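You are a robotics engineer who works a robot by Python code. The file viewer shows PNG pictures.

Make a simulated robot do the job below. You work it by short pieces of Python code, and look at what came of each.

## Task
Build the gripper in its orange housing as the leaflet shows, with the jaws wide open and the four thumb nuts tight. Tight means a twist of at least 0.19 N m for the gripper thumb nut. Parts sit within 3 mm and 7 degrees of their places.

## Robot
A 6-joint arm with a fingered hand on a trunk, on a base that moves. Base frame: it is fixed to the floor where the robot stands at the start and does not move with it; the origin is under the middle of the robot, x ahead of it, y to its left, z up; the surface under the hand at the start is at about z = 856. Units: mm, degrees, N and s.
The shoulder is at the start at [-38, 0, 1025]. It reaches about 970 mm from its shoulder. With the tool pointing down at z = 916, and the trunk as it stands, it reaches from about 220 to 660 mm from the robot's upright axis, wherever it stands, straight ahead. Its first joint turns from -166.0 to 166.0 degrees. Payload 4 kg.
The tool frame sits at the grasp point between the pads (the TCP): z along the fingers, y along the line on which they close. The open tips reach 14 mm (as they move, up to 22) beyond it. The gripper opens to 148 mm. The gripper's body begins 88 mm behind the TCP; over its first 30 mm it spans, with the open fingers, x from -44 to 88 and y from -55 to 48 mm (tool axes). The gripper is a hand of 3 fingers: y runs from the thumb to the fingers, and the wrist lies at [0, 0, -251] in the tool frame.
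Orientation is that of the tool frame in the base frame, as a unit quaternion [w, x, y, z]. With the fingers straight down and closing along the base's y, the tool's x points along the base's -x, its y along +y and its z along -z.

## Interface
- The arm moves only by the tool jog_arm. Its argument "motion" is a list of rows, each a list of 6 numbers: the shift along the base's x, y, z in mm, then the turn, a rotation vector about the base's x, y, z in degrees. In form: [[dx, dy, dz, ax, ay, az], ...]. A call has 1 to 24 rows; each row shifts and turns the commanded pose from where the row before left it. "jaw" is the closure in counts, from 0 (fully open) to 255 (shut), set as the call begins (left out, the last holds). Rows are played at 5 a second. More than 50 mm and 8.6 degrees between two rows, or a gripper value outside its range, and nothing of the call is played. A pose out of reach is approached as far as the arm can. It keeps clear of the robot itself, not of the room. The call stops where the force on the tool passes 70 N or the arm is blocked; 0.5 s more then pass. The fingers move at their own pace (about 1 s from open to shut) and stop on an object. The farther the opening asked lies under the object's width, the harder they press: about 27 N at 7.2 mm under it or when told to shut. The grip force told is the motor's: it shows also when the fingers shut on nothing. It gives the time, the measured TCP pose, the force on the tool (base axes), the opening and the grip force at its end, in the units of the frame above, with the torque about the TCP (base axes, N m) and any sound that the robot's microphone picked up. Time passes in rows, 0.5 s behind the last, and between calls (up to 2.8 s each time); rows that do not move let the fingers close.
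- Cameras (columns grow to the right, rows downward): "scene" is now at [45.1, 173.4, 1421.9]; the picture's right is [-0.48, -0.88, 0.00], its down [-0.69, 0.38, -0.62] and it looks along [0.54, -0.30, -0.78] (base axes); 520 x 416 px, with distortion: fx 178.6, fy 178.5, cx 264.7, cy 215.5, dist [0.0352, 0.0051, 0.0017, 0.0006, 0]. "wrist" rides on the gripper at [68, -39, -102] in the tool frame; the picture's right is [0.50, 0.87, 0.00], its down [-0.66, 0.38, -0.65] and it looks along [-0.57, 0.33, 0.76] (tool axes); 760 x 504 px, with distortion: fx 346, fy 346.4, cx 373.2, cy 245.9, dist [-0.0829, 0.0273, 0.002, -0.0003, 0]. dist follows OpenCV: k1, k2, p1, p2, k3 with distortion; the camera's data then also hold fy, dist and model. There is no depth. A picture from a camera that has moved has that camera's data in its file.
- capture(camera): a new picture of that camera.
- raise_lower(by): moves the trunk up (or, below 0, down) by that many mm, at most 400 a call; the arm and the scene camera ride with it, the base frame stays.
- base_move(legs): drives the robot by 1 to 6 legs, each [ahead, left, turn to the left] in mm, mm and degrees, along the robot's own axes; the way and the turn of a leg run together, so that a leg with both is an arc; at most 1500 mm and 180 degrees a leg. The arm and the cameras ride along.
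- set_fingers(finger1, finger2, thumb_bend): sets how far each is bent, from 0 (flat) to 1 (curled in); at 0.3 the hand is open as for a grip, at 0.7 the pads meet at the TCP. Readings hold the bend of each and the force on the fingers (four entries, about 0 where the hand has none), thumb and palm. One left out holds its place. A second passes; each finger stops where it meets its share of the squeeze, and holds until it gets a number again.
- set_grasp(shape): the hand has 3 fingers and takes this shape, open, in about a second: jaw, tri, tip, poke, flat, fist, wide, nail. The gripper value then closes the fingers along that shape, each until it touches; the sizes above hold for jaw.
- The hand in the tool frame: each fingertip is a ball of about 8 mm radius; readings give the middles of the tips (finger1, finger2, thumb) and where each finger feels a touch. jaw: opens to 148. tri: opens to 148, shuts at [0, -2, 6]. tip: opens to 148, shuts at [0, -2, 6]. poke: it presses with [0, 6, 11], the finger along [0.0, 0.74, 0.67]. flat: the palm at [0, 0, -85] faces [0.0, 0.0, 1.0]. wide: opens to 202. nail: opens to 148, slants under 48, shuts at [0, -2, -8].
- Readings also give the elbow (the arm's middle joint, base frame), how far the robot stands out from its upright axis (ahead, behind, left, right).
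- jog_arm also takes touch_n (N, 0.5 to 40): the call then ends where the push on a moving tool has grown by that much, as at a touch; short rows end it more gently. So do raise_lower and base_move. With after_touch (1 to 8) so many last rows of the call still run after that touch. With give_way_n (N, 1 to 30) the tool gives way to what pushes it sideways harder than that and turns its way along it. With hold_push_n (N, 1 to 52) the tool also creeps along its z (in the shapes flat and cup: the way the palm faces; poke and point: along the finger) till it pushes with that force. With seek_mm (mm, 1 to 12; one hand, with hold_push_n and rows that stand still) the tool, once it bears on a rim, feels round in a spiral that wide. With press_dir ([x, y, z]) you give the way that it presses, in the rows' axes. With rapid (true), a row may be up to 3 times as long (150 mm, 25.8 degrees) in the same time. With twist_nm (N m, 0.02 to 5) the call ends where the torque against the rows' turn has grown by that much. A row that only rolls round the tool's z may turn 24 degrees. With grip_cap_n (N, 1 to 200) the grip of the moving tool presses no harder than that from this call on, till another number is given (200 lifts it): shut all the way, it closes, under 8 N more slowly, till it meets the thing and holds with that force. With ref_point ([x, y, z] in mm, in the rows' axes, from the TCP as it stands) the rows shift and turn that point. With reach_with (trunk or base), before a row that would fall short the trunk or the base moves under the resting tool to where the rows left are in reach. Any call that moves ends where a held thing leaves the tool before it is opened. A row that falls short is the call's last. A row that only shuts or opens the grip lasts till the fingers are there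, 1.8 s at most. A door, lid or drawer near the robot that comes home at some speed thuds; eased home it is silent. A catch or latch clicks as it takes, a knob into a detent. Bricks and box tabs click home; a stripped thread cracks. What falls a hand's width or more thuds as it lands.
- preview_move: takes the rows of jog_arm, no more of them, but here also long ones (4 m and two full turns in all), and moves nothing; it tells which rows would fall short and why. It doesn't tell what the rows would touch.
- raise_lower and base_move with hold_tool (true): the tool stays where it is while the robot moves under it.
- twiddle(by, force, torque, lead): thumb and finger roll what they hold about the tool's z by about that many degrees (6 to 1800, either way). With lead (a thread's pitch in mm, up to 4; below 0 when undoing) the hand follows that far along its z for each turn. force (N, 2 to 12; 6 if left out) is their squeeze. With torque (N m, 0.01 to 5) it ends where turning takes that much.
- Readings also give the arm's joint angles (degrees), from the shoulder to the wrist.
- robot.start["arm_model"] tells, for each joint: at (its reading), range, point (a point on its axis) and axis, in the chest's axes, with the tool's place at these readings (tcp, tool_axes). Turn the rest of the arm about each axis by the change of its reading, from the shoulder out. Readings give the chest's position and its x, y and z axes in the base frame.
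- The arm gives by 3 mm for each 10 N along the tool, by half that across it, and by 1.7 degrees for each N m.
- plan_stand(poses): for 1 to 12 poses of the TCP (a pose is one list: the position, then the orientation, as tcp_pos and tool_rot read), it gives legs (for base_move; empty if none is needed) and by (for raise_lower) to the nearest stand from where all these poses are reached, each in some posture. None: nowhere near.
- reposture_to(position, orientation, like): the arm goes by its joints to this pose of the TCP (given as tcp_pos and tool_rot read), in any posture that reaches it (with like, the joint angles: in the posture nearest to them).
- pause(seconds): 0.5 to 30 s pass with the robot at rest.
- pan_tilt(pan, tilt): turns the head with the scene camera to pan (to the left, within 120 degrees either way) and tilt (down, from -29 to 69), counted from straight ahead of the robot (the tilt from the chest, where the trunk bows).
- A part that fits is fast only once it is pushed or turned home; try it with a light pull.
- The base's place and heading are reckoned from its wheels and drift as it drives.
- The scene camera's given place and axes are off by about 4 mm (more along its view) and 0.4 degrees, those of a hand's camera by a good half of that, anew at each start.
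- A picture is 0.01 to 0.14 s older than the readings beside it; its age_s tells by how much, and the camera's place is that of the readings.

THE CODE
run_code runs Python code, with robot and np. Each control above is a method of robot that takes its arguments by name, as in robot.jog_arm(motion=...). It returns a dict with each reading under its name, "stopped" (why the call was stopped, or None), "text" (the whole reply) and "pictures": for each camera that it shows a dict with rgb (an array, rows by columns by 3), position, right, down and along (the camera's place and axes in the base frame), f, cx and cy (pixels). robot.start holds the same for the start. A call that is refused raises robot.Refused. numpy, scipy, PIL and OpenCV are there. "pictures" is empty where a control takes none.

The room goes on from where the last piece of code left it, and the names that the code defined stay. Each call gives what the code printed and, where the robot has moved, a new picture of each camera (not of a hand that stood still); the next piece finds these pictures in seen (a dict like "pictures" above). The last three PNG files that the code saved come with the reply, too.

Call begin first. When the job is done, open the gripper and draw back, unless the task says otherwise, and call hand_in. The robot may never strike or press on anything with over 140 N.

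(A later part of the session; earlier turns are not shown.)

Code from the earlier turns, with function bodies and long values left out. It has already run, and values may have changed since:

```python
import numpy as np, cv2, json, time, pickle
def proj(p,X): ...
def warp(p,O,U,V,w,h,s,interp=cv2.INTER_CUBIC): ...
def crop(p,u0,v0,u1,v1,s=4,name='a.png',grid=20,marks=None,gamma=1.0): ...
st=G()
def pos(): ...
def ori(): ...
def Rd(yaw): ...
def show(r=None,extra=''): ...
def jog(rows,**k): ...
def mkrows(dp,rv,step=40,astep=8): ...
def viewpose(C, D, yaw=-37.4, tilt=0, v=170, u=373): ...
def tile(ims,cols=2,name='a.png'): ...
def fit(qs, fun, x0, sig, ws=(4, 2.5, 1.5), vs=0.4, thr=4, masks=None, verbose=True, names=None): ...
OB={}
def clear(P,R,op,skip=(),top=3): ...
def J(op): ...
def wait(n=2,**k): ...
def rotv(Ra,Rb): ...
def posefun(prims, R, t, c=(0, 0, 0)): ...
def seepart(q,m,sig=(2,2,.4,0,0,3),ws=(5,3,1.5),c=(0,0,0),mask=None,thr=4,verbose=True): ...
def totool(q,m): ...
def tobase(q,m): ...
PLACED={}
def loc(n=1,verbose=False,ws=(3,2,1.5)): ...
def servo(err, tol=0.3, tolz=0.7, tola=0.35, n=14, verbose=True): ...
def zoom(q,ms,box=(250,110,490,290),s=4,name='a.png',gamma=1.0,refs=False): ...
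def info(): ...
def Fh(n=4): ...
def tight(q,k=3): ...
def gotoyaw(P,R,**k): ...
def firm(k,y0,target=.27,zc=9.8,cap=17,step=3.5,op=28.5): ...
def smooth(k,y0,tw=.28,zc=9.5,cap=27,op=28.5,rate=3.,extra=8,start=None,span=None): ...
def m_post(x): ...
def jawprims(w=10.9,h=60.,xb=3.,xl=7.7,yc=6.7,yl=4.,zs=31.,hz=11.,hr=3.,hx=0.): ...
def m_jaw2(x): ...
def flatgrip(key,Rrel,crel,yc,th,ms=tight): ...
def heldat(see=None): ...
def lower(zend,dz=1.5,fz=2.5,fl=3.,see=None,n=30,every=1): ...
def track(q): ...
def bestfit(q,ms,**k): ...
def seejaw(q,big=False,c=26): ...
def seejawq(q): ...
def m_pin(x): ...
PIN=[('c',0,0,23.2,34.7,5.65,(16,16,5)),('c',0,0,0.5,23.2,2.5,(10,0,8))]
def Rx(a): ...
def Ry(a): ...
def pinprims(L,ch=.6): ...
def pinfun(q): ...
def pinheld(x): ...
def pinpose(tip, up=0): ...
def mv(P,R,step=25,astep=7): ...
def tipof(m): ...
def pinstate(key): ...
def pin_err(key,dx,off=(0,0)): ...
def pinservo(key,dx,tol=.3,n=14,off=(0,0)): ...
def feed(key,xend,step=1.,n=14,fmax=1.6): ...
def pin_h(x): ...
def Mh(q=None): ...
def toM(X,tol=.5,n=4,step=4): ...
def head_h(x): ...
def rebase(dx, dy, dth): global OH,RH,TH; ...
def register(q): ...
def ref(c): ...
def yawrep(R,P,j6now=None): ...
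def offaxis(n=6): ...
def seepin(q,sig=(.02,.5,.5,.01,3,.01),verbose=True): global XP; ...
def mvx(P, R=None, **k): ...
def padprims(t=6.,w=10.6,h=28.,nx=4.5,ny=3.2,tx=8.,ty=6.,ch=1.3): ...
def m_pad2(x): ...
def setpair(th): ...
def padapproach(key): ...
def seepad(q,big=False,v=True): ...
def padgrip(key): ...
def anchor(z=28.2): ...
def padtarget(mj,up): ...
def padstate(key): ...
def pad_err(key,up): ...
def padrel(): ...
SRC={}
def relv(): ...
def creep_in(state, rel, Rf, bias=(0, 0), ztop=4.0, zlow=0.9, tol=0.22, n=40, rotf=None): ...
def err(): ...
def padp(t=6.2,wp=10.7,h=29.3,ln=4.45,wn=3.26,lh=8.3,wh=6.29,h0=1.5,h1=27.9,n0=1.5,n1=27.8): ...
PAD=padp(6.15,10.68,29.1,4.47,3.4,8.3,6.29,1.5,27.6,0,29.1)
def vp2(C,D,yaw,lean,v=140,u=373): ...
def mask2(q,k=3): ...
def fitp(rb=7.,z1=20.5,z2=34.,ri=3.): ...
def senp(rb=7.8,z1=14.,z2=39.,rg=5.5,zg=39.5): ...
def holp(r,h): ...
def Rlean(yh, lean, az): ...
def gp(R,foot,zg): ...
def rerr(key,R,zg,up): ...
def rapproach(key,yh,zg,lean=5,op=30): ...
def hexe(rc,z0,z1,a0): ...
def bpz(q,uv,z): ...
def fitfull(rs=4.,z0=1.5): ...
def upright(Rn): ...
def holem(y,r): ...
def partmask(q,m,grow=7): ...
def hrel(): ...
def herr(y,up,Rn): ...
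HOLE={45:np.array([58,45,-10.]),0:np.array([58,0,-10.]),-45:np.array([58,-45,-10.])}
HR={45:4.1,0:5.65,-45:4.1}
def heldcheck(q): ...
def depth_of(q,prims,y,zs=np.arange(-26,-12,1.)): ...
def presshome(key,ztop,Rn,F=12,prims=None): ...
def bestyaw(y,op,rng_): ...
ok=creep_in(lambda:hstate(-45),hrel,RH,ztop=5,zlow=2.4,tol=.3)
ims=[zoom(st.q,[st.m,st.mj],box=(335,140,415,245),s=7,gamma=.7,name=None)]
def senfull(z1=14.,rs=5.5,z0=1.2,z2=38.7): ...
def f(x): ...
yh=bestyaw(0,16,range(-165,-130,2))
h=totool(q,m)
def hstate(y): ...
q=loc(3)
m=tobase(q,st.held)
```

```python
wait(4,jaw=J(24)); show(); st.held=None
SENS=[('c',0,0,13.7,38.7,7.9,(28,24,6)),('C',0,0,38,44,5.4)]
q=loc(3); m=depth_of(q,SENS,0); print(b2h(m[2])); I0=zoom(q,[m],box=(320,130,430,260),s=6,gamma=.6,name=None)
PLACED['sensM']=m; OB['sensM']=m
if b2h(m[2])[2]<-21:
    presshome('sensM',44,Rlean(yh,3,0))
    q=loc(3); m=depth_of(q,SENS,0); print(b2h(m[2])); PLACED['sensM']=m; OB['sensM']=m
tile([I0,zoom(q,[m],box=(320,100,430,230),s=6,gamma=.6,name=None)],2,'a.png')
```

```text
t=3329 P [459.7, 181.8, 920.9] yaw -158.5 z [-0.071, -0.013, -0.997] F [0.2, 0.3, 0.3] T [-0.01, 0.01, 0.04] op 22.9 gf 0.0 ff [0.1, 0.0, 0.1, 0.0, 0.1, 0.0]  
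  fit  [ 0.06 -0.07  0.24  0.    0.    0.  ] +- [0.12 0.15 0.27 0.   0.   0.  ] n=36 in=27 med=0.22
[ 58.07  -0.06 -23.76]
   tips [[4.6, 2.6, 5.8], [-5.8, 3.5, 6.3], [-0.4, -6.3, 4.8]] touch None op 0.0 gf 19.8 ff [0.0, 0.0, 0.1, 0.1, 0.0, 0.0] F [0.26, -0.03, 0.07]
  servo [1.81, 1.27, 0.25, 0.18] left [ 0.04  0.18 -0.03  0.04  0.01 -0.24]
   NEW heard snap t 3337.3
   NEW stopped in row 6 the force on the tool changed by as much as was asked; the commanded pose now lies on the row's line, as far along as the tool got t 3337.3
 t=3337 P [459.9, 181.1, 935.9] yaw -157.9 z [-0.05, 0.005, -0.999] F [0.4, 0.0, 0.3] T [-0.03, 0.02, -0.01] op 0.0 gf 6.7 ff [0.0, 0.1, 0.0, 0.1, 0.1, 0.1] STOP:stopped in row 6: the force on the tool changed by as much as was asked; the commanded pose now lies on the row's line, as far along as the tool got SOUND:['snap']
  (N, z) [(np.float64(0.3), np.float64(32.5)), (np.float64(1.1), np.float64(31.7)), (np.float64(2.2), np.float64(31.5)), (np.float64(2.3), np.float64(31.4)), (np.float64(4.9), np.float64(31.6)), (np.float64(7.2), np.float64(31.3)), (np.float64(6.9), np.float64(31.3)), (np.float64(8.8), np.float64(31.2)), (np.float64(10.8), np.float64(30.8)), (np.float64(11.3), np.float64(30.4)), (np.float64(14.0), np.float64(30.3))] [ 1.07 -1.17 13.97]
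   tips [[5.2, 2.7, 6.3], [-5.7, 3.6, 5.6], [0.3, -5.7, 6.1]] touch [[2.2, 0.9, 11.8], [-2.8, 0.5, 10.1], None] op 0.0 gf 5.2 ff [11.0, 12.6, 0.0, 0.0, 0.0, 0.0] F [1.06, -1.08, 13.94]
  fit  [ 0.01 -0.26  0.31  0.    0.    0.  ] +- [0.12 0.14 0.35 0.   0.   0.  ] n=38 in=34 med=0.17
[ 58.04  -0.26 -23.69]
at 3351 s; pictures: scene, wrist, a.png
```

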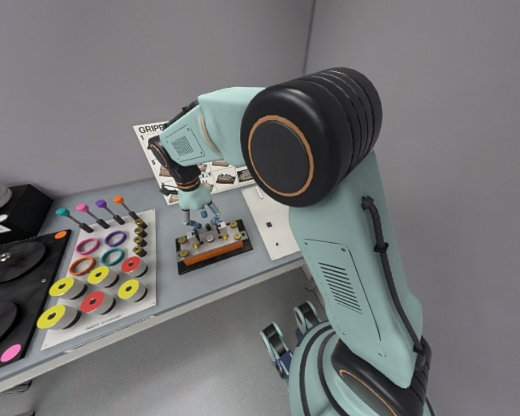

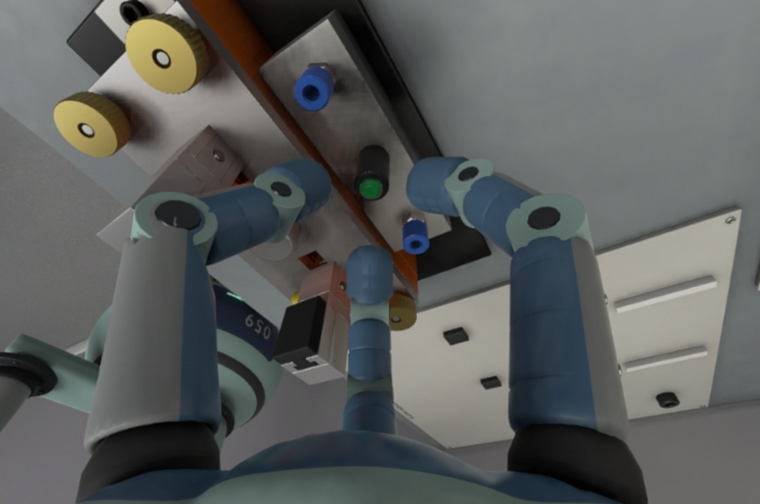

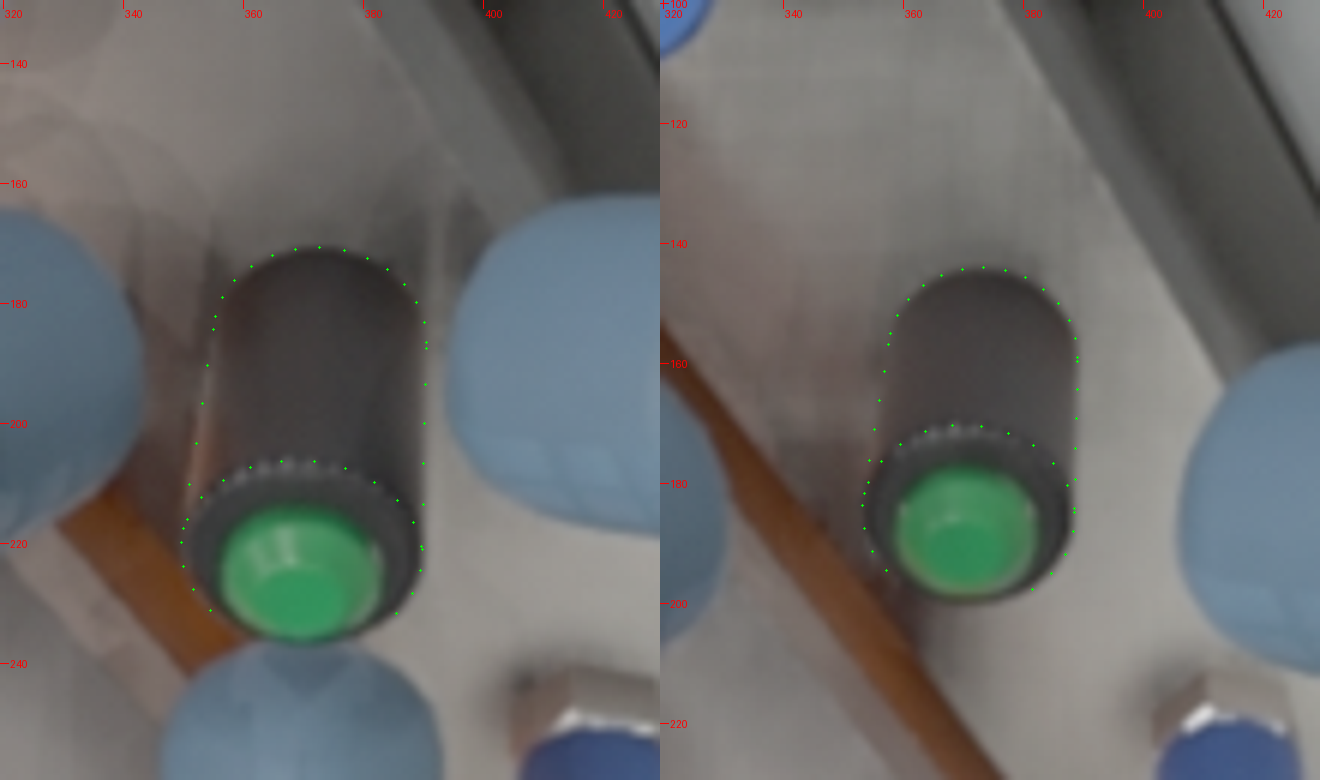

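```python
mv([pos()[0]+5,pos()[1],1030],None,step=15)
print(OB['leaflet'])
print(SRC['ortho']); print(SRC['warp'])
import pickle
for n in ('pan.pkl','sv.pkl','v.pkl'):
    d=pickle.load(open(n,'rb')); print(n,type(d),len(d))
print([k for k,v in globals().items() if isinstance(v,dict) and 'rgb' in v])
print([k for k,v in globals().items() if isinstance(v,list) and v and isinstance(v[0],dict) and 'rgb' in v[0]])
```

```text
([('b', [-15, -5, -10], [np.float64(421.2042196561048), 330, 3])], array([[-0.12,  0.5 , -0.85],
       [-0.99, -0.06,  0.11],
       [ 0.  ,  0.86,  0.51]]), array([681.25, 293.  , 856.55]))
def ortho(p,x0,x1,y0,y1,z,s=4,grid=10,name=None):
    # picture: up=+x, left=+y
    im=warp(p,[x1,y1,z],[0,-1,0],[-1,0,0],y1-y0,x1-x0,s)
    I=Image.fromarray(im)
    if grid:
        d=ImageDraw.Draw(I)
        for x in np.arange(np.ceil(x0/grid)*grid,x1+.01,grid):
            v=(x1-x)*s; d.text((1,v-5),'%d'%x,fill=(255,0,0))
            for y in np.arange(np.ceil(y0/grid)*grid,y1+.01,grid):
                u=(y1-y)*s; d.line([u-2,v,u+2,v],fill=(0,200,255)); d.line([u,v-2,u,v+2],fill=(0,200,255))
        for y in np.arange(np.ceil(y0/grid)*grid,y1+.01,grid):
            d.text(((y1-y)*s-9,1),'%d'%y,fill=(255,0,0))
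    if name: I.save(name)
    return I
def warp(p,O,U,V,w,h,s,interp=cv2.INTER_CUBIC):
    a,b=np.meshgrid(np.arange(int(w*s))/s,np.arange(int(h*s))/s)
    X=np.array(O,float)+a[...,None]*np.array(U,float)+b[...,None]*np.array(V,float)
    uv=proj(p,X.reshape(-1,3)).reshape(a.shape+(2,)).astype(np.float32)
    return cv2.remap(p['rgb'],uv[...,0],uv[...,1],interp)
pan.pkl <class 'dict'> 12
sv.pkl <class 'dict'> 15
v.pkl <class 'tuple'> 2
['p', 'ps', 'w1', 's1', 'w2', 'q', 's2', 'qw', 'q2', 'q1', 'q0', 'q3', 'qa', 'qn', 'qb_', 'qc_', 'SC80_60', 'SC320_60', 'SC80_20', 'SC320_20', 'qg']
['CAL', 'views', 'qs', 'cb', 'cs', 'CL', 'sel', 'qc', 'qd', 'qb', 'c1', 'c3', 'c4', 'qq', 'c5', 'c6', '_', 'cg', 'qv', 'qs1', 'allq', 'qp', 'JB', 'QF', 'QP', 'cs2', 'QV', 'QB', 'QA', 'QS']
at 3353 s; pictures: scene, wrist
```

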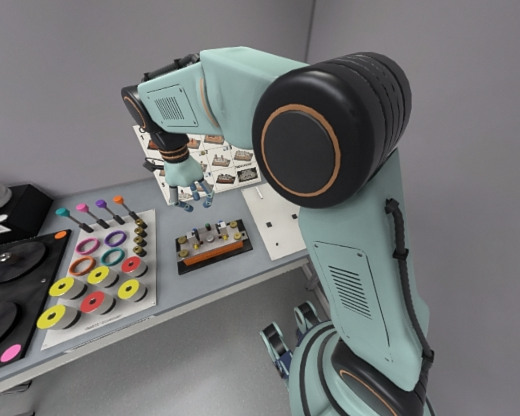

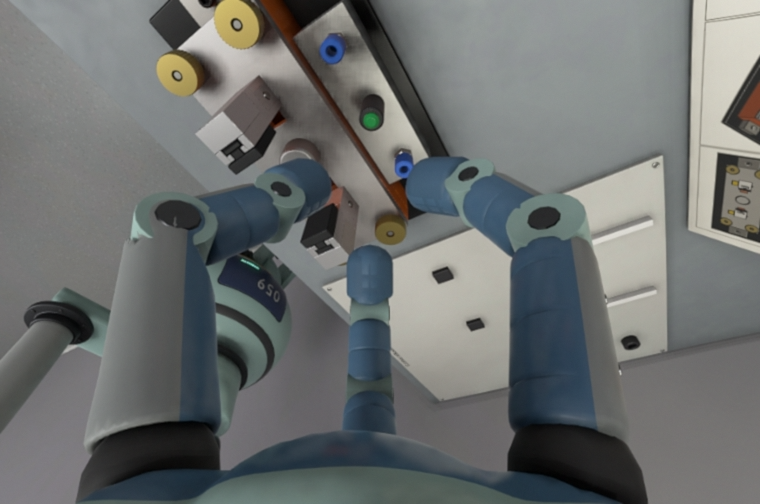

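```python
allp=[]
for k,v in list(globals().items()):
    if isinstance(v,dict) and 'rgb' in v: allp.append((k,v))
    elif isinstance(v,list) and v and isinstance(v[0],dict) and 'rgb' in v[0]: allp+=[(k+str(i),w) for i,w in enumerate(v) if isinstance(w,dict) and 'rgb' in w]
    elif isinstance(v,dict) and k not in ('__builtins__',) and v and all(isinstance(w,dict) and 'rgb' in w for w in v.values()): allp+=[(k+str(i),w) for i,w in v.items()]
_,RL,OL=OB['leaflet']
ims=[]
for row in range(3):
    for col in range(4):
        x0,y1=col*104,275-row*91
        c=OL+RL@[x0+52,y1-45,0]; best=(0,None,None)
        cor=np.array([OL+RL@[x0+a,y1-b,0] for a in (0,104) for b in (0,91)])
        for k,p in allp:
            try:
                if (c-np.array(p['position']))@np.array(p['along'])<30: continue
                uv=proj(p,cor); H_,W_=p['rgb'].shape[:2]
                if uv.min()<-5 or uv[:,0].max()>W_+5 or uv[:,1].max()>H_+5: continue
                ar=cv2.contourArea(cv2.convexHull(uv.astype(np.float32)))
                if ar<best[0]: continue
                im=warp(p,OL+RL@[x0,y1,0],RL[:,0],-RL[:,1],104,91,1); occ=tight({'rgb':im}).mean()
                sc=ar*(1-occ*6)
                if sc>best[0]: best=(sc,k,p)
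            except Exception as e: pass
        print(row,col,round(best[0]),best[1])
        ims.append(warp(best[2],OL+RL@[x0-4,y1+4,0],RL[:,0],-RL[:,1],112,99,4.2))
tile(ims,4,'a.png')
```

```text
0 0 48312 PAN1
0 1 46521 PAN2
0 2 47853 PAN3
0 3 47077 PAN4
1 0 24690 PAN9
1 1 25493 PAN10
1 2 24791 PAN11
1 3 24736 PAN12
2 0 8221 qq1
2 1 6805 JB1
2 2 8114 qq1
2 3 8737 qn
at 3353 s; pictures: a.png
```

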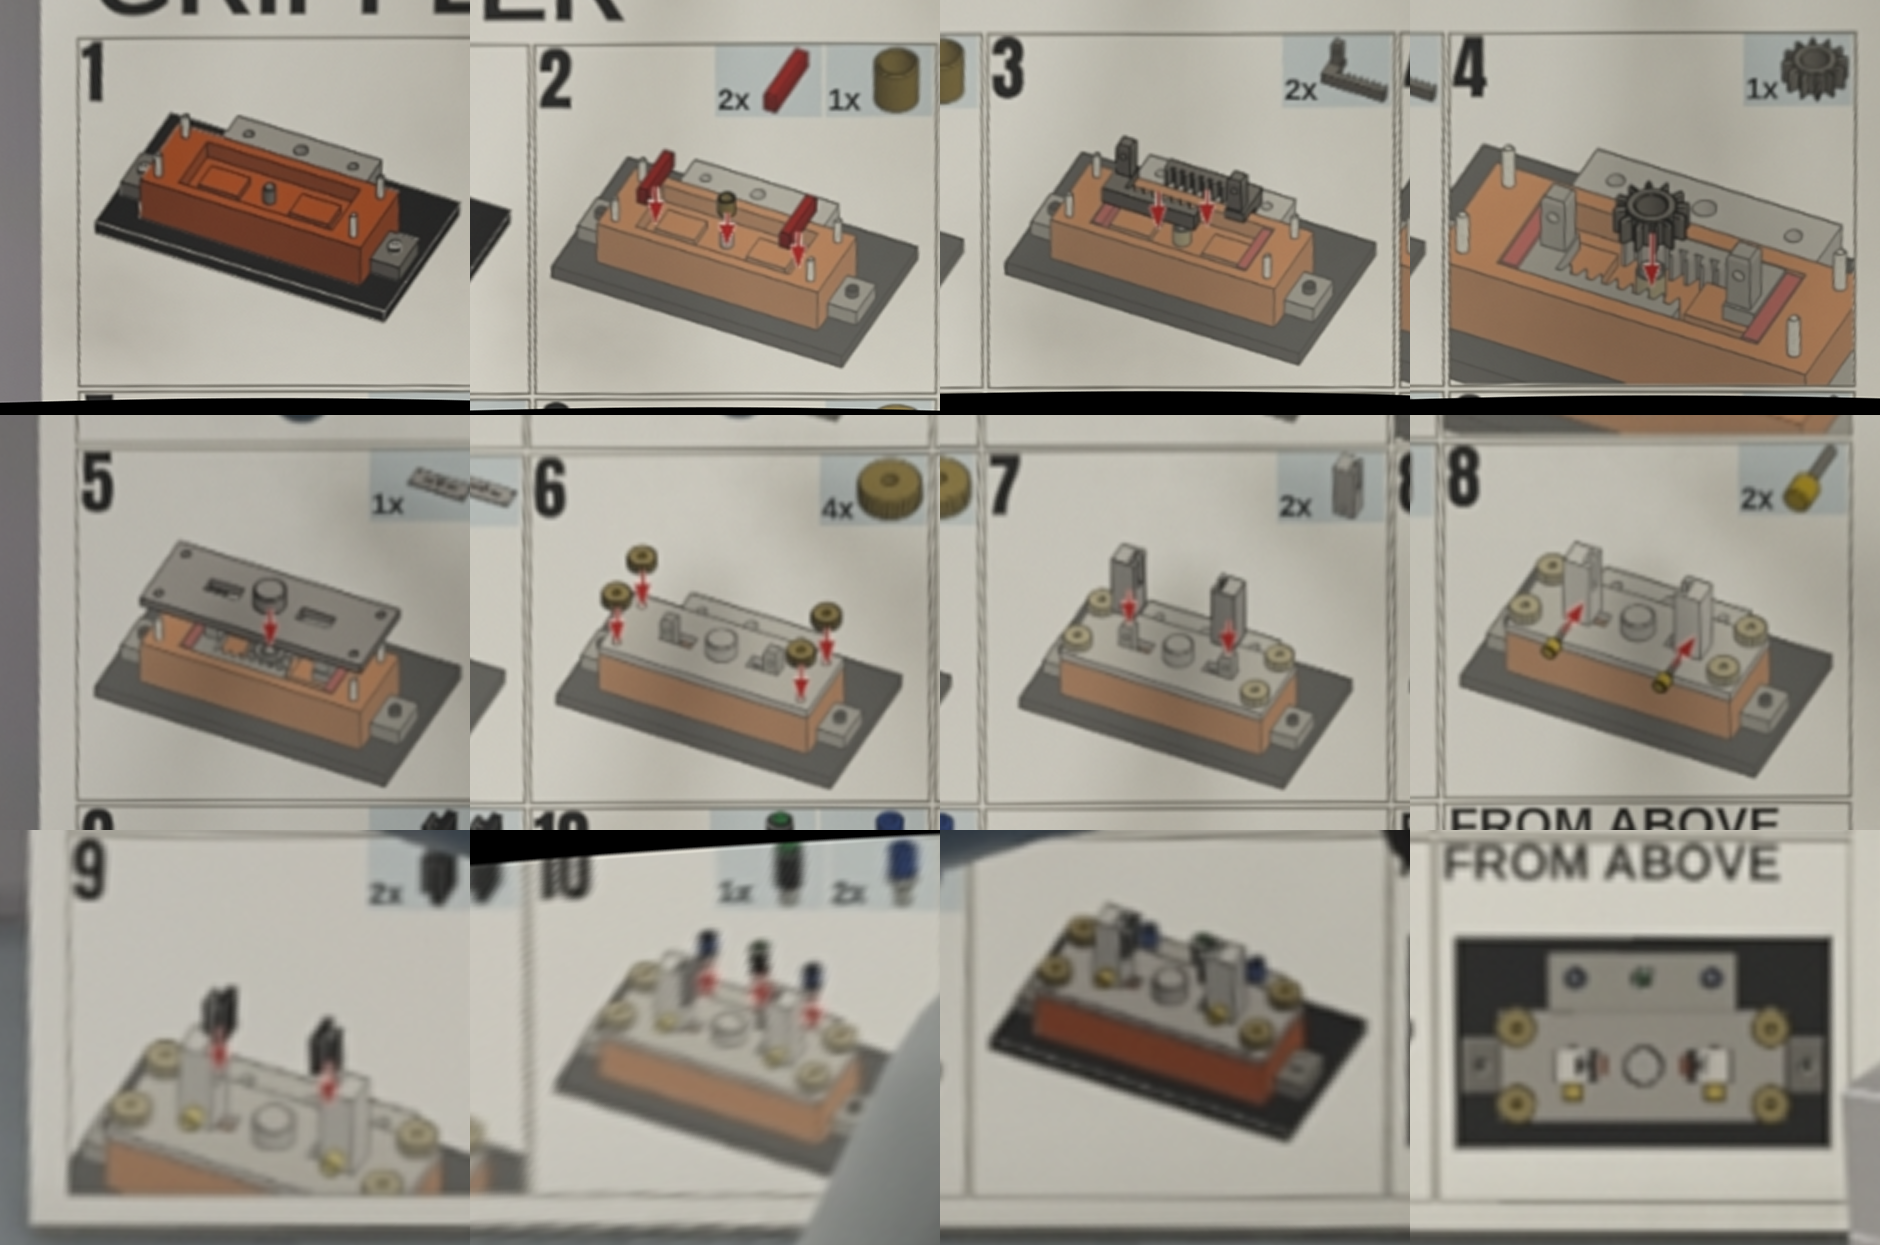

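```python
print(PIN if len(str(PIN))<600 else [p for p in PIN if p[0]!='e'])
for k in ('jawL','jawR','pinL','pinR','padL','padR'): print(k,b2h(PLACED[k][2]),(RH.T@PLACED[k][1]).round(2).tolist())
wait(4,jaw=J(90),grip_cap_n=8)
def inspect_views(spec):
    out=[]
    for C,yh,D,tilt in spec:
        P,R=viewpose(h2b(C),D,yh+TH,tilt,130,373); c=clear(P,R,90)
        if c[0][1]<12: print('skip',C,yh,c); continue
        p=pos()
        if p[2]<1010: mv([p[0],p[1],1012],None)
        r=gotoyaw(np.r_[P[:2],max(P[2],1012)],R); assert not r['stopped']; mv(P,R,step=15); wait(1); out.append(loc(3))
    return out
QI=inspect_views([((0,0,30),-210,235,0),((0,0,30),-120,235,0),((0,0,30),-30,235,0),((0,0,30),-30,235,25),((0,0,30),55,235,0)])
print([q['fit'] for q in QI])
for k,sig,c in (('jawL',(1,2,.5,1,1,2),(0,0,30)),('jawR',(1,2,.5,1,1,2),(0,0,30)),('padL',(1,2,1,1,1,2),(0,0,15)),('padR',(1,2,1,1,1,2),(0,0,15)),('pinL',(2,2,.5,0,0,0),(0,0,0)),('pinR',(2,2,.5,0,0,0),(0,0,0))):
    m=PLACED[k]; m=(PAD,)+m[1:] if 'pad' in k else m
    f=posefun(*m,c=c); x,_=fit(QI,f,np.zeros(6),sig,ws=(4,2.5,1.5),vs=.1,masks=[tight(q) for q in QI],verbose=False); PLACED[k]=OB[k]=f(x); print(k,b2h(f(x)[2]),x)
tile([crop(q,170,0,570,280,s=1.6,name=None,gamma=.8,grid=0) for q in QI],3,'a.png')
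```

```text
[('c', 0, 0, 23.2, 34.7, 5.65, (16, 16, 5)), ('c', 0, 0, 0.5, 23.2, 2.5, (10, 0, 8))]
jawL [ 0.61 46.13  7.9 ] [[0.02, 1.0, 0.0], [-1.0, 0.02, 0.0], [0.0, -0.0, 1.0]]
jawR [  0.54 -47.11   7.58] [[0.0, -1.0, 0.0], [1.0, 0.0, 0.0], [-0.0, 0.0, 1.0]]
pinL [12.9 47.3 18.8] [[-0.0, 0.0, -1.0], [-1.0, 0.0, -0.0], [0.0, 1.0, 0.0]]
pinR [ 12.9 -47.3  18.8] [[-0.0, 0.0, -1.0], [-1.0, 0.0, -0.0], [0.0, 1.0, 0.0]]
padL [ 1.12 34.97 39.49] [[0.04, 1.0, 0.0], [-1.0, 0.04, -0.0], [-0.0, -0.0, 1.0]]
padR [  0.73 -35.63  38.77] [[-0.02, -1.0, 0.0], [1.0, -0.02, 0.0], [-0.0, 0.0, 1.0]]
[(120, 99, 0.13762763114765386), (126, 102, 0.2398512627908482), (197, 150, 0.18624322864544882), (195, 132, 0.251309618316693), (126, 95, 0.19696280674891836)]
jawL [ 0.82 46.24  7.75] [ 0.08  0.13 -0.15 -0.08 -0.29 -0.18]
jawR [  0.7  -46.83   7.66] [ 0.11  0.19  0.08  0.12 -0.15 -0.24]
padL [ 0.94 34.88 38.69] [-0.34  0.22 -0.81 -1.09 -0.58 -1.45]
padR [  0.94 -35.37  38.48] [ 0.16  0.23 -0.29 -0.01 -0.29 -0.36]
pinL [12.67 45.82 18.56] [-0.41 -1.44 -0.24  0.    0.    0.  ]
pinR [ 12.13 -46.8   18.22] [-0.7   0.59 -0.58  0.    0.    0.  ]
at 3370 s; pictures: scene, wrist, a.png
```

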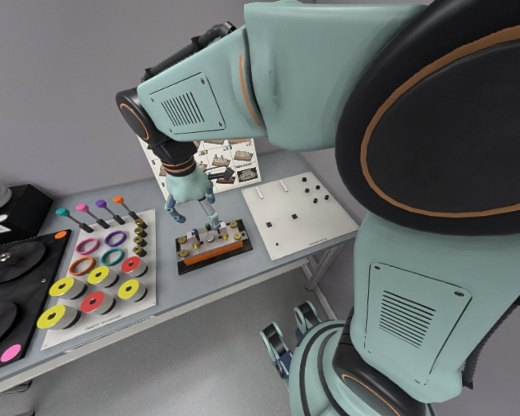

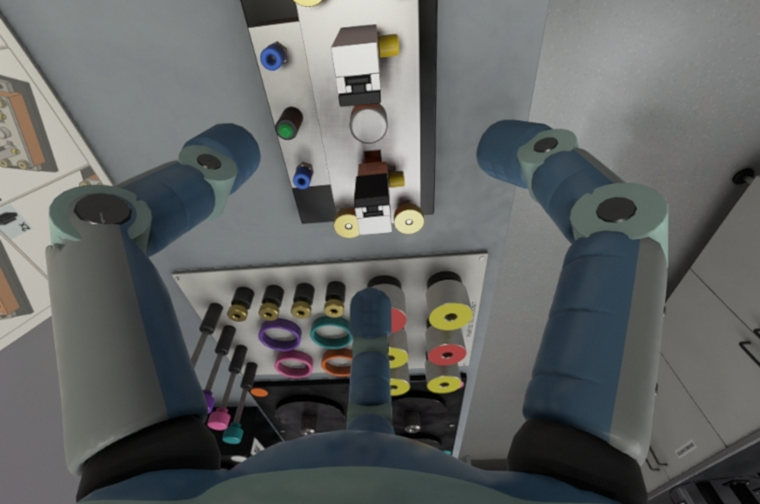

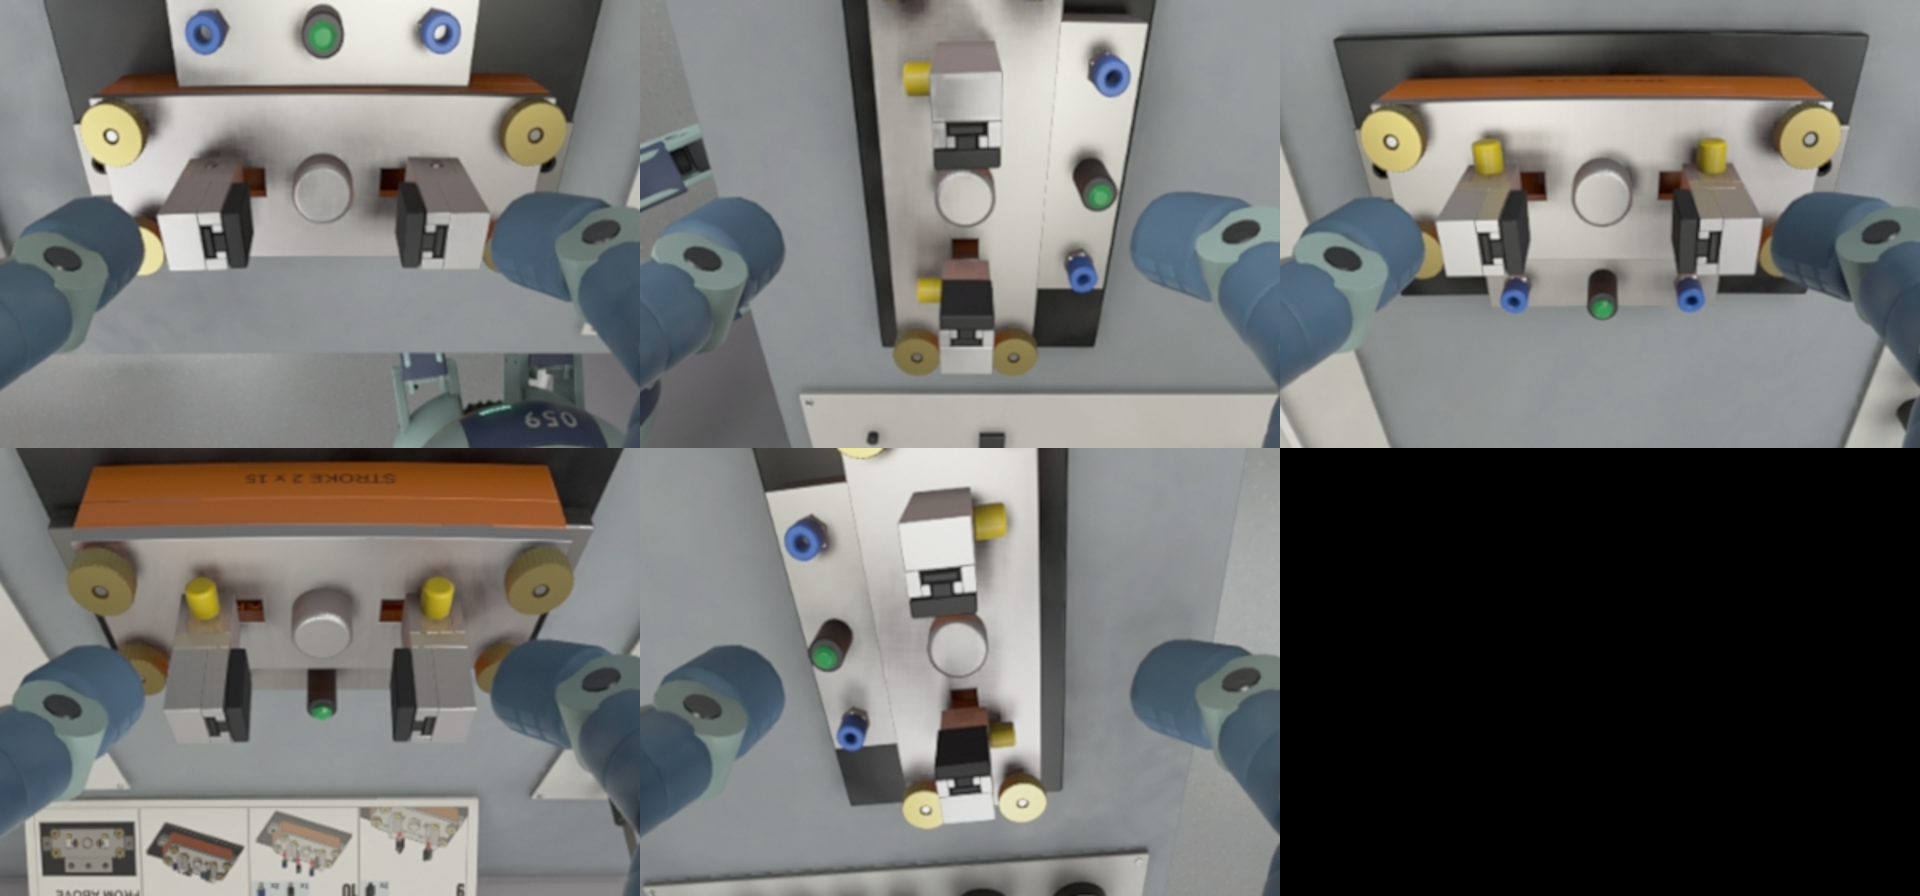

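```python
open('lib34.py','w').write('''
def pushto(dirv,F=8,first=12,step=.8,n=14,fl=5):
    dirv=np.array(dirv,float); F0=Fh(4); k=int(np.ceil(first/2.))
    r=jog([dirv*first/k]*k,touch_n=2.5); log=[]
    for i in range(n):
        Fv=Fh(2)-F0; f=-Fv@dirv; q=loc(); log.append((round(float(f),1),round(float((q['P']-OH)@dirv),1)))
        if f>F or np.linalg.norm(Fv+f*dirv)>fl: break
        jog([dirv*step])
    print('  (N, way)',log,Fv); info(); st.q=q; return q
def goerr(P,R):
    def err():
        q=loc(); st.q=q; return P-q['P'],rotv(R,q['R'])
    return err
''')
exec(open('lib34.py').read())
R=Rd(0+TH); ims=[]
mv([pos()[0],pos()[1],1015],None); r=gotoyaw(h2b([0,-32,112]),R); assert not r['stopped']
wait(4,jaw=J(36),grip_cap_n=20); setpair(.5)
t=np.array(st.r['fingertips']); M=t[:2].mean(0)+[0,0,8]
for k in ('padR','padL'):
    m=PLACED[k]; top=m[2]+m[1]@[2.5,0,29.1]; P=top-R@M; print(k,b2h(top),clear(P,R,(1,1,74),skip=(k,)))
    mv(P+[0,0,18],R,step=12); servo(goerr(P+[0,0,6],R),tol=.6,tolz=1,tola=1,n=4)
    q=pushto([0,0,-1],8,first=10); ims.append(crop(q,270,100,480,280,s=3.5,name=None,gamma=.7)); print('  tip bottom z',b2h(q['P']+q['R']@M)[2])
    jog([[0,0,3]]*2+[[0,0,7]]*2)
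tile(ims,2,'a.png')
```

```text
tips [[7.4, 5.5, 5.9], [-9.9, 4.4, 6.1], [-0.3, -44.8, 6.0]] touch None op 35.1 gf 0.0 ff [0.1, 0.0, 0.0, 0.0, 0.0, 0.0] F [-0.5, 0.03, 0.28]
padR [  0.82 -32.83  67.57] [('jawR', 0.2), ('rackR', 41.1), ('pinR', 45.3)]
  servo [0.48, 0.53] left [ 0.39 -0.36  0.58 -0.12  0.13  0.21]
   NEW stopped in row 5 the force on the tool changed by as much as was asked; the commanded pose now lies on the row's line, as far along as the tool got t 3379.3
   NEW stopped in row 1 the held thing left the tool; the commanded pose is now the measured one t 3386.5
   NEW stopped in row 1 the held thing left the tool; the commanded pose is now the measured one t 3389.4
   NEW stopped in row 2 the held thing left the tool; the commanded pose is now the measured one t 3395.9
   NEW stopped in row 2 the held thing left the tool; the commanded pose is now the measured one t 3398.0
   NEW stopped in row 1 the held thing left the tool; the commanded pose is now the measured one t 3398.7
  (N, way) [(0.1, -82.4), (0.9, -82.3), (3.1, -83.2), (5.8, -82.0), (5.2, -82.2), (0.6, -81.9), (3.1, -82.4), (1.6, -83.1), (4.0, -81.7), (5.3, -83.0), (7.0, -82.8), (3.1, -82.2), (-0.2, -82.3), (2.3, -82.3)] [-0.84  0.17  2.34]
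   tips [[8.9, 5.7, 6.2], [-9.2, 5.4, 5.7], [-0.3, -44.8, 6.0]] touch [[8.7, 3.0, 15.9], [-8.5, 3.0, 16.8], None] op 35.6 gf 3.5 ff [4.2, 1.8, 0.0, 0.1, 0.0, 0.0] F [-1.5, 1.0, 5.7]
  tip bottom z 68.32371112588815
   NEW stopped in row 3 the held thing left the tool; the commanded pose is now the measured one t 3402.4
padL [ 0.71 32.79 67.82] [('jawL', 0.7), ('padR', 6.0), ('jawR', 10.2)]
  servo [2.12, 0.62, 0.14] left [-0.09 -0.11 -0.01 -0.1  -0.14 -0.03]
   NEW stopped in row 5 the force on the tool changed by as much as was asked; the commanded pose now lies on the row's line, as far along as the tool got t 3407.8
   NEW stopped in row 2 the held thing left the tool; the commanded pose is now the measured one t 3408.8
   NEW stopped in row 2 the held thing left the tool; the commanded pose is now the measured one t 3413.1
   NEW stopped in row 1 the held thing left the tool; the commanded pose is now the measured one t 3415.8
   NEW stopped in row 2 the held thing left the tool; the commanded pose is now the measured one t 3416.8
   NEW stopped in row 2 the held thing left the tool; the commanded pose is now the measured one t 3418.3
   NEW stopped in row 2 the held thing left the tool; the commanded pose is now the measured one t 3421.7
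   NEW stopped in row 2 the held thing left the tool; the commanded pose is now the measured one t 3426.5
   NEW stopped in row 2 the held thing left the tool; the commanded pose is now the measured one t 3428.4
  (N, way) [(1.4, -82.7), (0.0, -82.7), (2.2, -82.4), (4.2, -82.3), (7.5, -83.1), (2.7, -83.0), (2.4, -83.0), (1.6, -83.1), (1.1, -82.6), (3.8, -83.0), (1.0, -82.5), (2.2, -82.7), (4.8, -82.7), (3.1, -83.2)] [-0.06 -0.22  3.11]
   tips [[7.9, 5.4, 6.4], [-7.2, 4.8, 6.1], [-0.3, -44.8, 6.0]] touch [None, [-4.5, 6.8, 15.3], None] op 35.5 gf 0.4 ff [0.0, 1.0, 0.1, 0.0, 0.0, 0.0] F [-0.1, 0.5, 0.6]
  tip bottom z 69.252556674302
at 3430 s; pictures: scene, wrist, a.png
```

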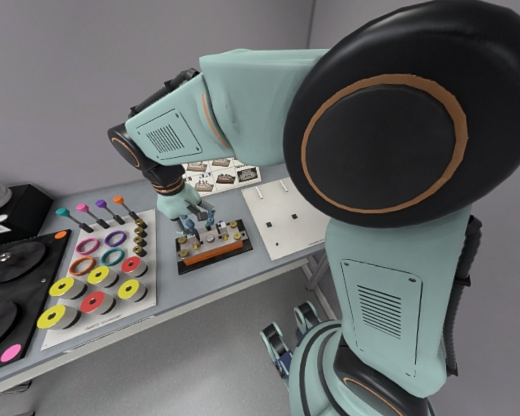

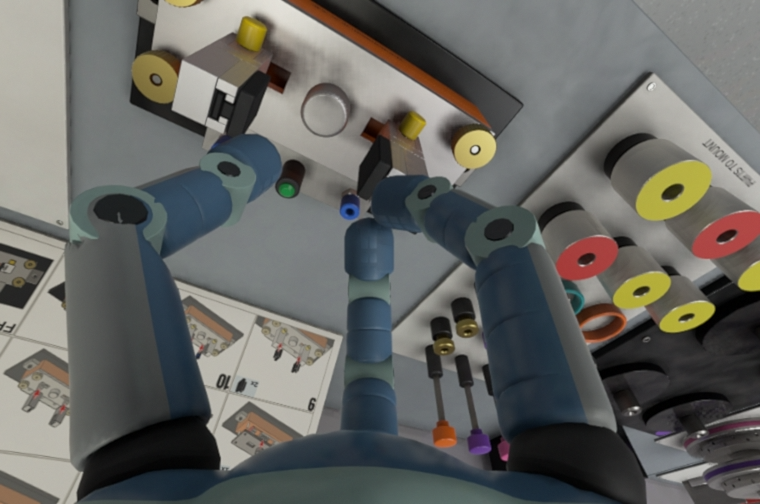

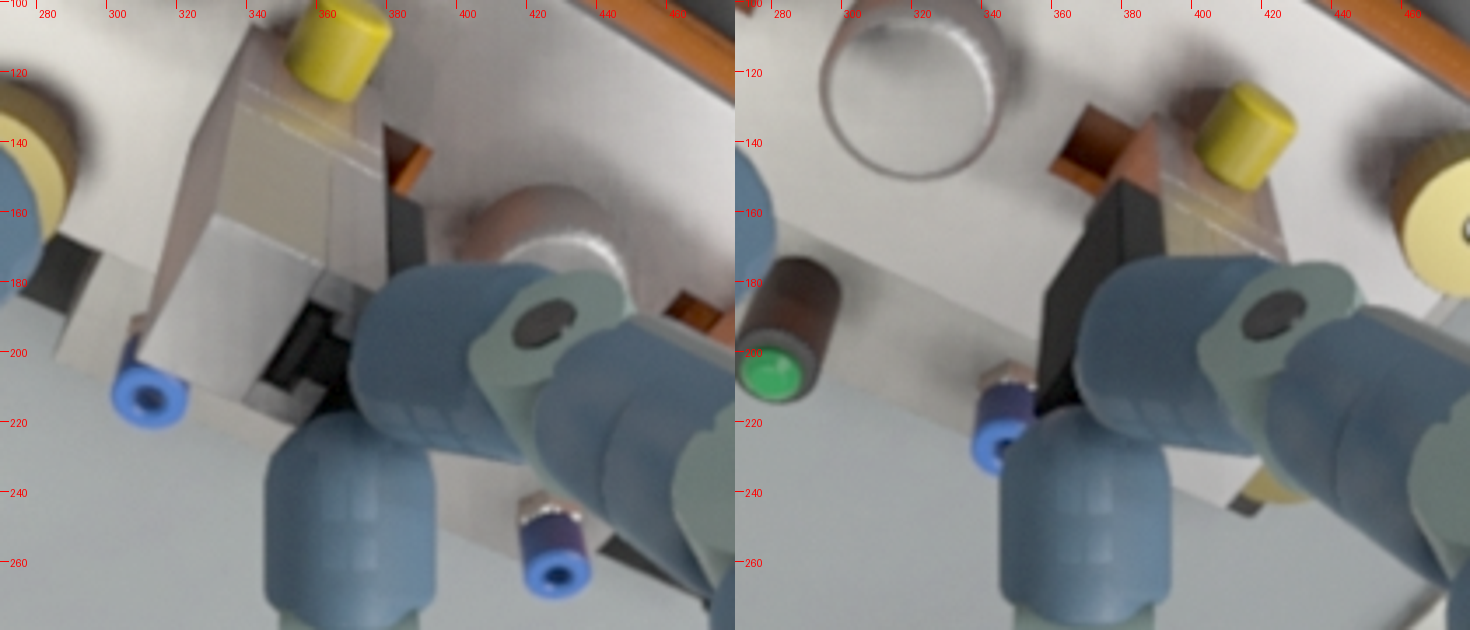

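```python
mv([pos()[0],pos()[1],1020],None,step=10)
for k in ('pinL','pinR'):
    m=PLACED[k]; end=m[2]+m[1]@[0,0,34.7]; print(k,b2h(end))
    for lean in (20,25,30,35):
        R=Rlean(-90,lean,180); P=end-RH[:,0]*7.5+[0,0,1]-R@[0,4.3,6]
        print(lean,clear(P,R,(1,1,1),skip=(k,)),clear(P,R,(1,1,30),skip=(k,),top=2))
R=Rlean(-90,28,180); P=end-RH[:,0]*30+[0,0,1]-R@[0,4.3,6]
rows=mkrows(P-pos(),rotv(R,ori()),400,60); r=robot.preview_move(motion=[[float(a) for a in w] for w in rows]); print(r['text'])
```

```text
pinL [-22.03  45.82  18.56]
20 [('cover', 1.5), ('nNL', 1.8), ('jawL', 7.8)] [('nNL', 1.8), ('cover', 3.9)]
25 [('cover', 0.4), ('nNL', 2.0), ('housing', 7.0)] [('nNL', 2.0), ('cover', 3.9)]
30 [('cover', -0.6), ('nNL', 2.1), ('housing', 5.9)] [('nNL', 2.1), ('cover', 3.9)]
35 [('cover', -1.7), ('nNL', 2.3), ('housing', 4.9)] [('nNL', 2.3), ('cover', 3.9)]
pinR [-22.57 -46.8   18.22]
20 [('nNR', 0.9), ('cover', 1.5), ('housing', 8.0)] [('nNR', 0.9), ('cover', 3.5)]
25 [('cover', 0.5), ('nNR', 1.1), ('housing', 6.9)] [('nNR', 1.1), ('cover', 3.5)]
30 [('cover', -0.6), ('nNR', 1.3), ('housing', 5.8)] [('nNR', 1.3), ('cover', 3.5)]
35 [('cover', -1.7), ('nNR', 1.4), ('housing', 4.7)] [('nNR', 1.4), ('cover', 3.5)]
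every row is in reach
fingertips at the last pose, as now bent (base frame): [[343.0, 155.0, 923.0], [341.0, 138.0, 923.0], [299.0, 152.0, 900.0]]
at 3431 s; pictures: scene, wrist
```

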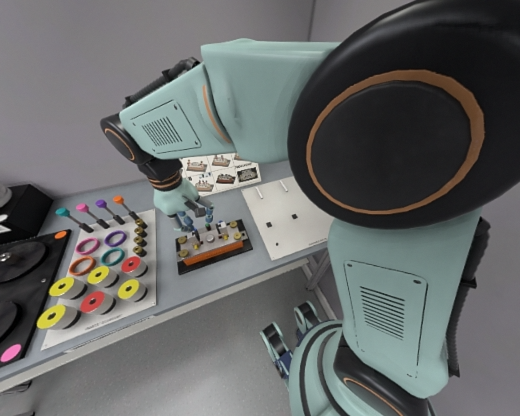

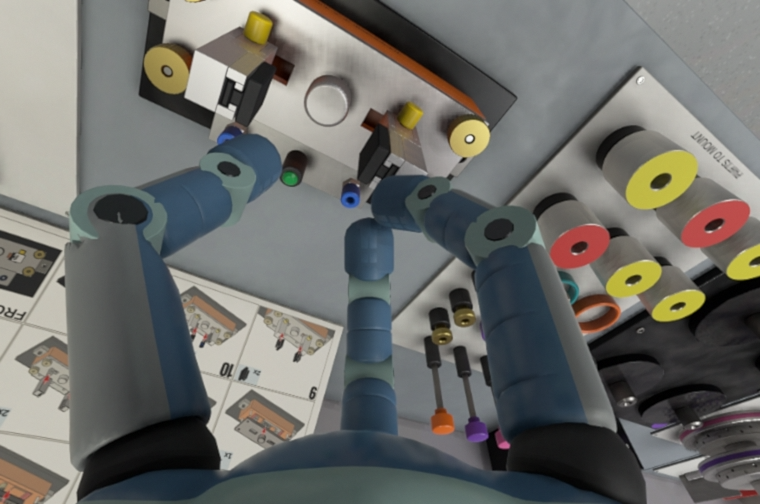

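```python
R=Rlean(-90,22,180); ims=[]
t=np.array(st.r['fingertips']); tips=np.array([[8,5,6.],[-8,5,6.]])
for k,sg in (('pinL',1),('pinR',-1)):
    m=PLACED[k]; end=m[2]+m[1]@[0,0,34.7]
    tp=max(tips,key=lambda a:sg*(RH[:,1]@(R@a)))
    P=end-RH[:,0]*8+[0,0,2]-R@tp; A=P-RH[:,0]*8
    print(k,clear(P,R,(1,1,74),skip=(k,)),[clear(A+[0,0,d]-RH[:,0]*10,R,(1,1,74),top=1) for d in (0,20,50,90)])
    if k=='pinL':
        r=gotoyaw(np.r_[(A-RH[:,0]*25)[:2],1020],R); assert not r['stopped']
        mvx(A-RH[:,0]*15+[0,0,25],R,step=15)
    else:
        mvx(pos()-RH[:,0]*8+[0,0,25],R,step=8); mvx(A-RH[:,0]*15+[0,0,25],R,step=15)
    servo(goerr(A+[0,0,10]-RH[:,0]*4,R),tol=1,tolz=1,tola=1,n=3); servo(goerr(A,R),tol=.6,tolz=.7,tola=1,n=4)
    q=pushto(RH[:,0],8,first=12,step=.8,n=8); ims.append(crop(q,270,80,480,280,s=3.5,name=None,gamma=.7)); print('  tip',b2h(q['P']+q['R']@tp))
    mvx(pos()-RH[:,0]*14,None,step=4)
tile(ims,2,'a.png')
```

```text
pinL [('cover', 4.6), ('jawL', 8.6), ('nNL', 9.2)] [[('cover', 10.1)], [('pinL', 23.2)], [('jawL', 28.9)], [('jawL', 49.4)]]
  servo [11.89, 0.62] left [-0.08 -0.61 -0.16  0.17  0.19 -0.13]
  servo [4.05, 0.6, 0.38, 0.42] left [-0.12 -0.4   0.48 -0.07 -0.19 -0.09]
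   NEW stopped in row 6 the force on the tool changed by as much as was asked; the commanded pose now lies on the row's line, as far along as the tool got t 3440.8
  (N, way) [(5.7, -35.0), (6.3, -34.9), (6.9, -35.2), (10.0, -34.9)] [-10.18  -0.64   0.79]
   tips [[8.5, 4.5, 6.0], [-8.4, 4.9, 6.6], [-0.3, -44.8, 6.0]] touch [[11.1, 11.1, 11.3], None, None] op 34.5 gf 4.7 ff [9.8, 0.1, 0.0, 0.0, 0.0, 0.0] F [-10.08, 0.6, 0.7]
  tip [-28.12  44.83  21.03]
pinR [('cover', 4.3), ('nNR', 8.3), ('jawR', 9.1)] [[('cover', 10.2)], [('pinR', 23.2)], [('jawR', 29.4)], [('jawR', 49.6)]]
  servo [11.72, 0.76] left [-0.24  0.72 -0.36  0.03 -0.21  0.12]
  servo [3.73, 0.73, 0.28, 0.07] left [ 0.06  0.03 -0.2  -0.2  -0.01 -0.2 ]
   NEW stopped in row 6 the force on the tool changed by as much as was asked; the commanded pose now lies on the row's line, as far along as the tool got t 3456.0
  (N, way) [(6.7, -36.2), (6.4, -36.1), (6.9, -35.3), (8.8, -35.5)] [-8.59  2.35  0.84]
   tips [[9.1, 5.1, 5.6], [-8.0, 4.0, 5.6], [-0.3, -44.8, 6.0]] touch [None, [-12.1, 11.3, 9.2], None] op 35.6 gf 4.3 ff [0.0, 9.0, 0.0, 0.0, 0.0, 0.1] F [-8.33, 3.37, 0.75]
  tip [-28.63 -45.73  20.89]
at 3463 s; pictures: scene, wrist, a.png
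```

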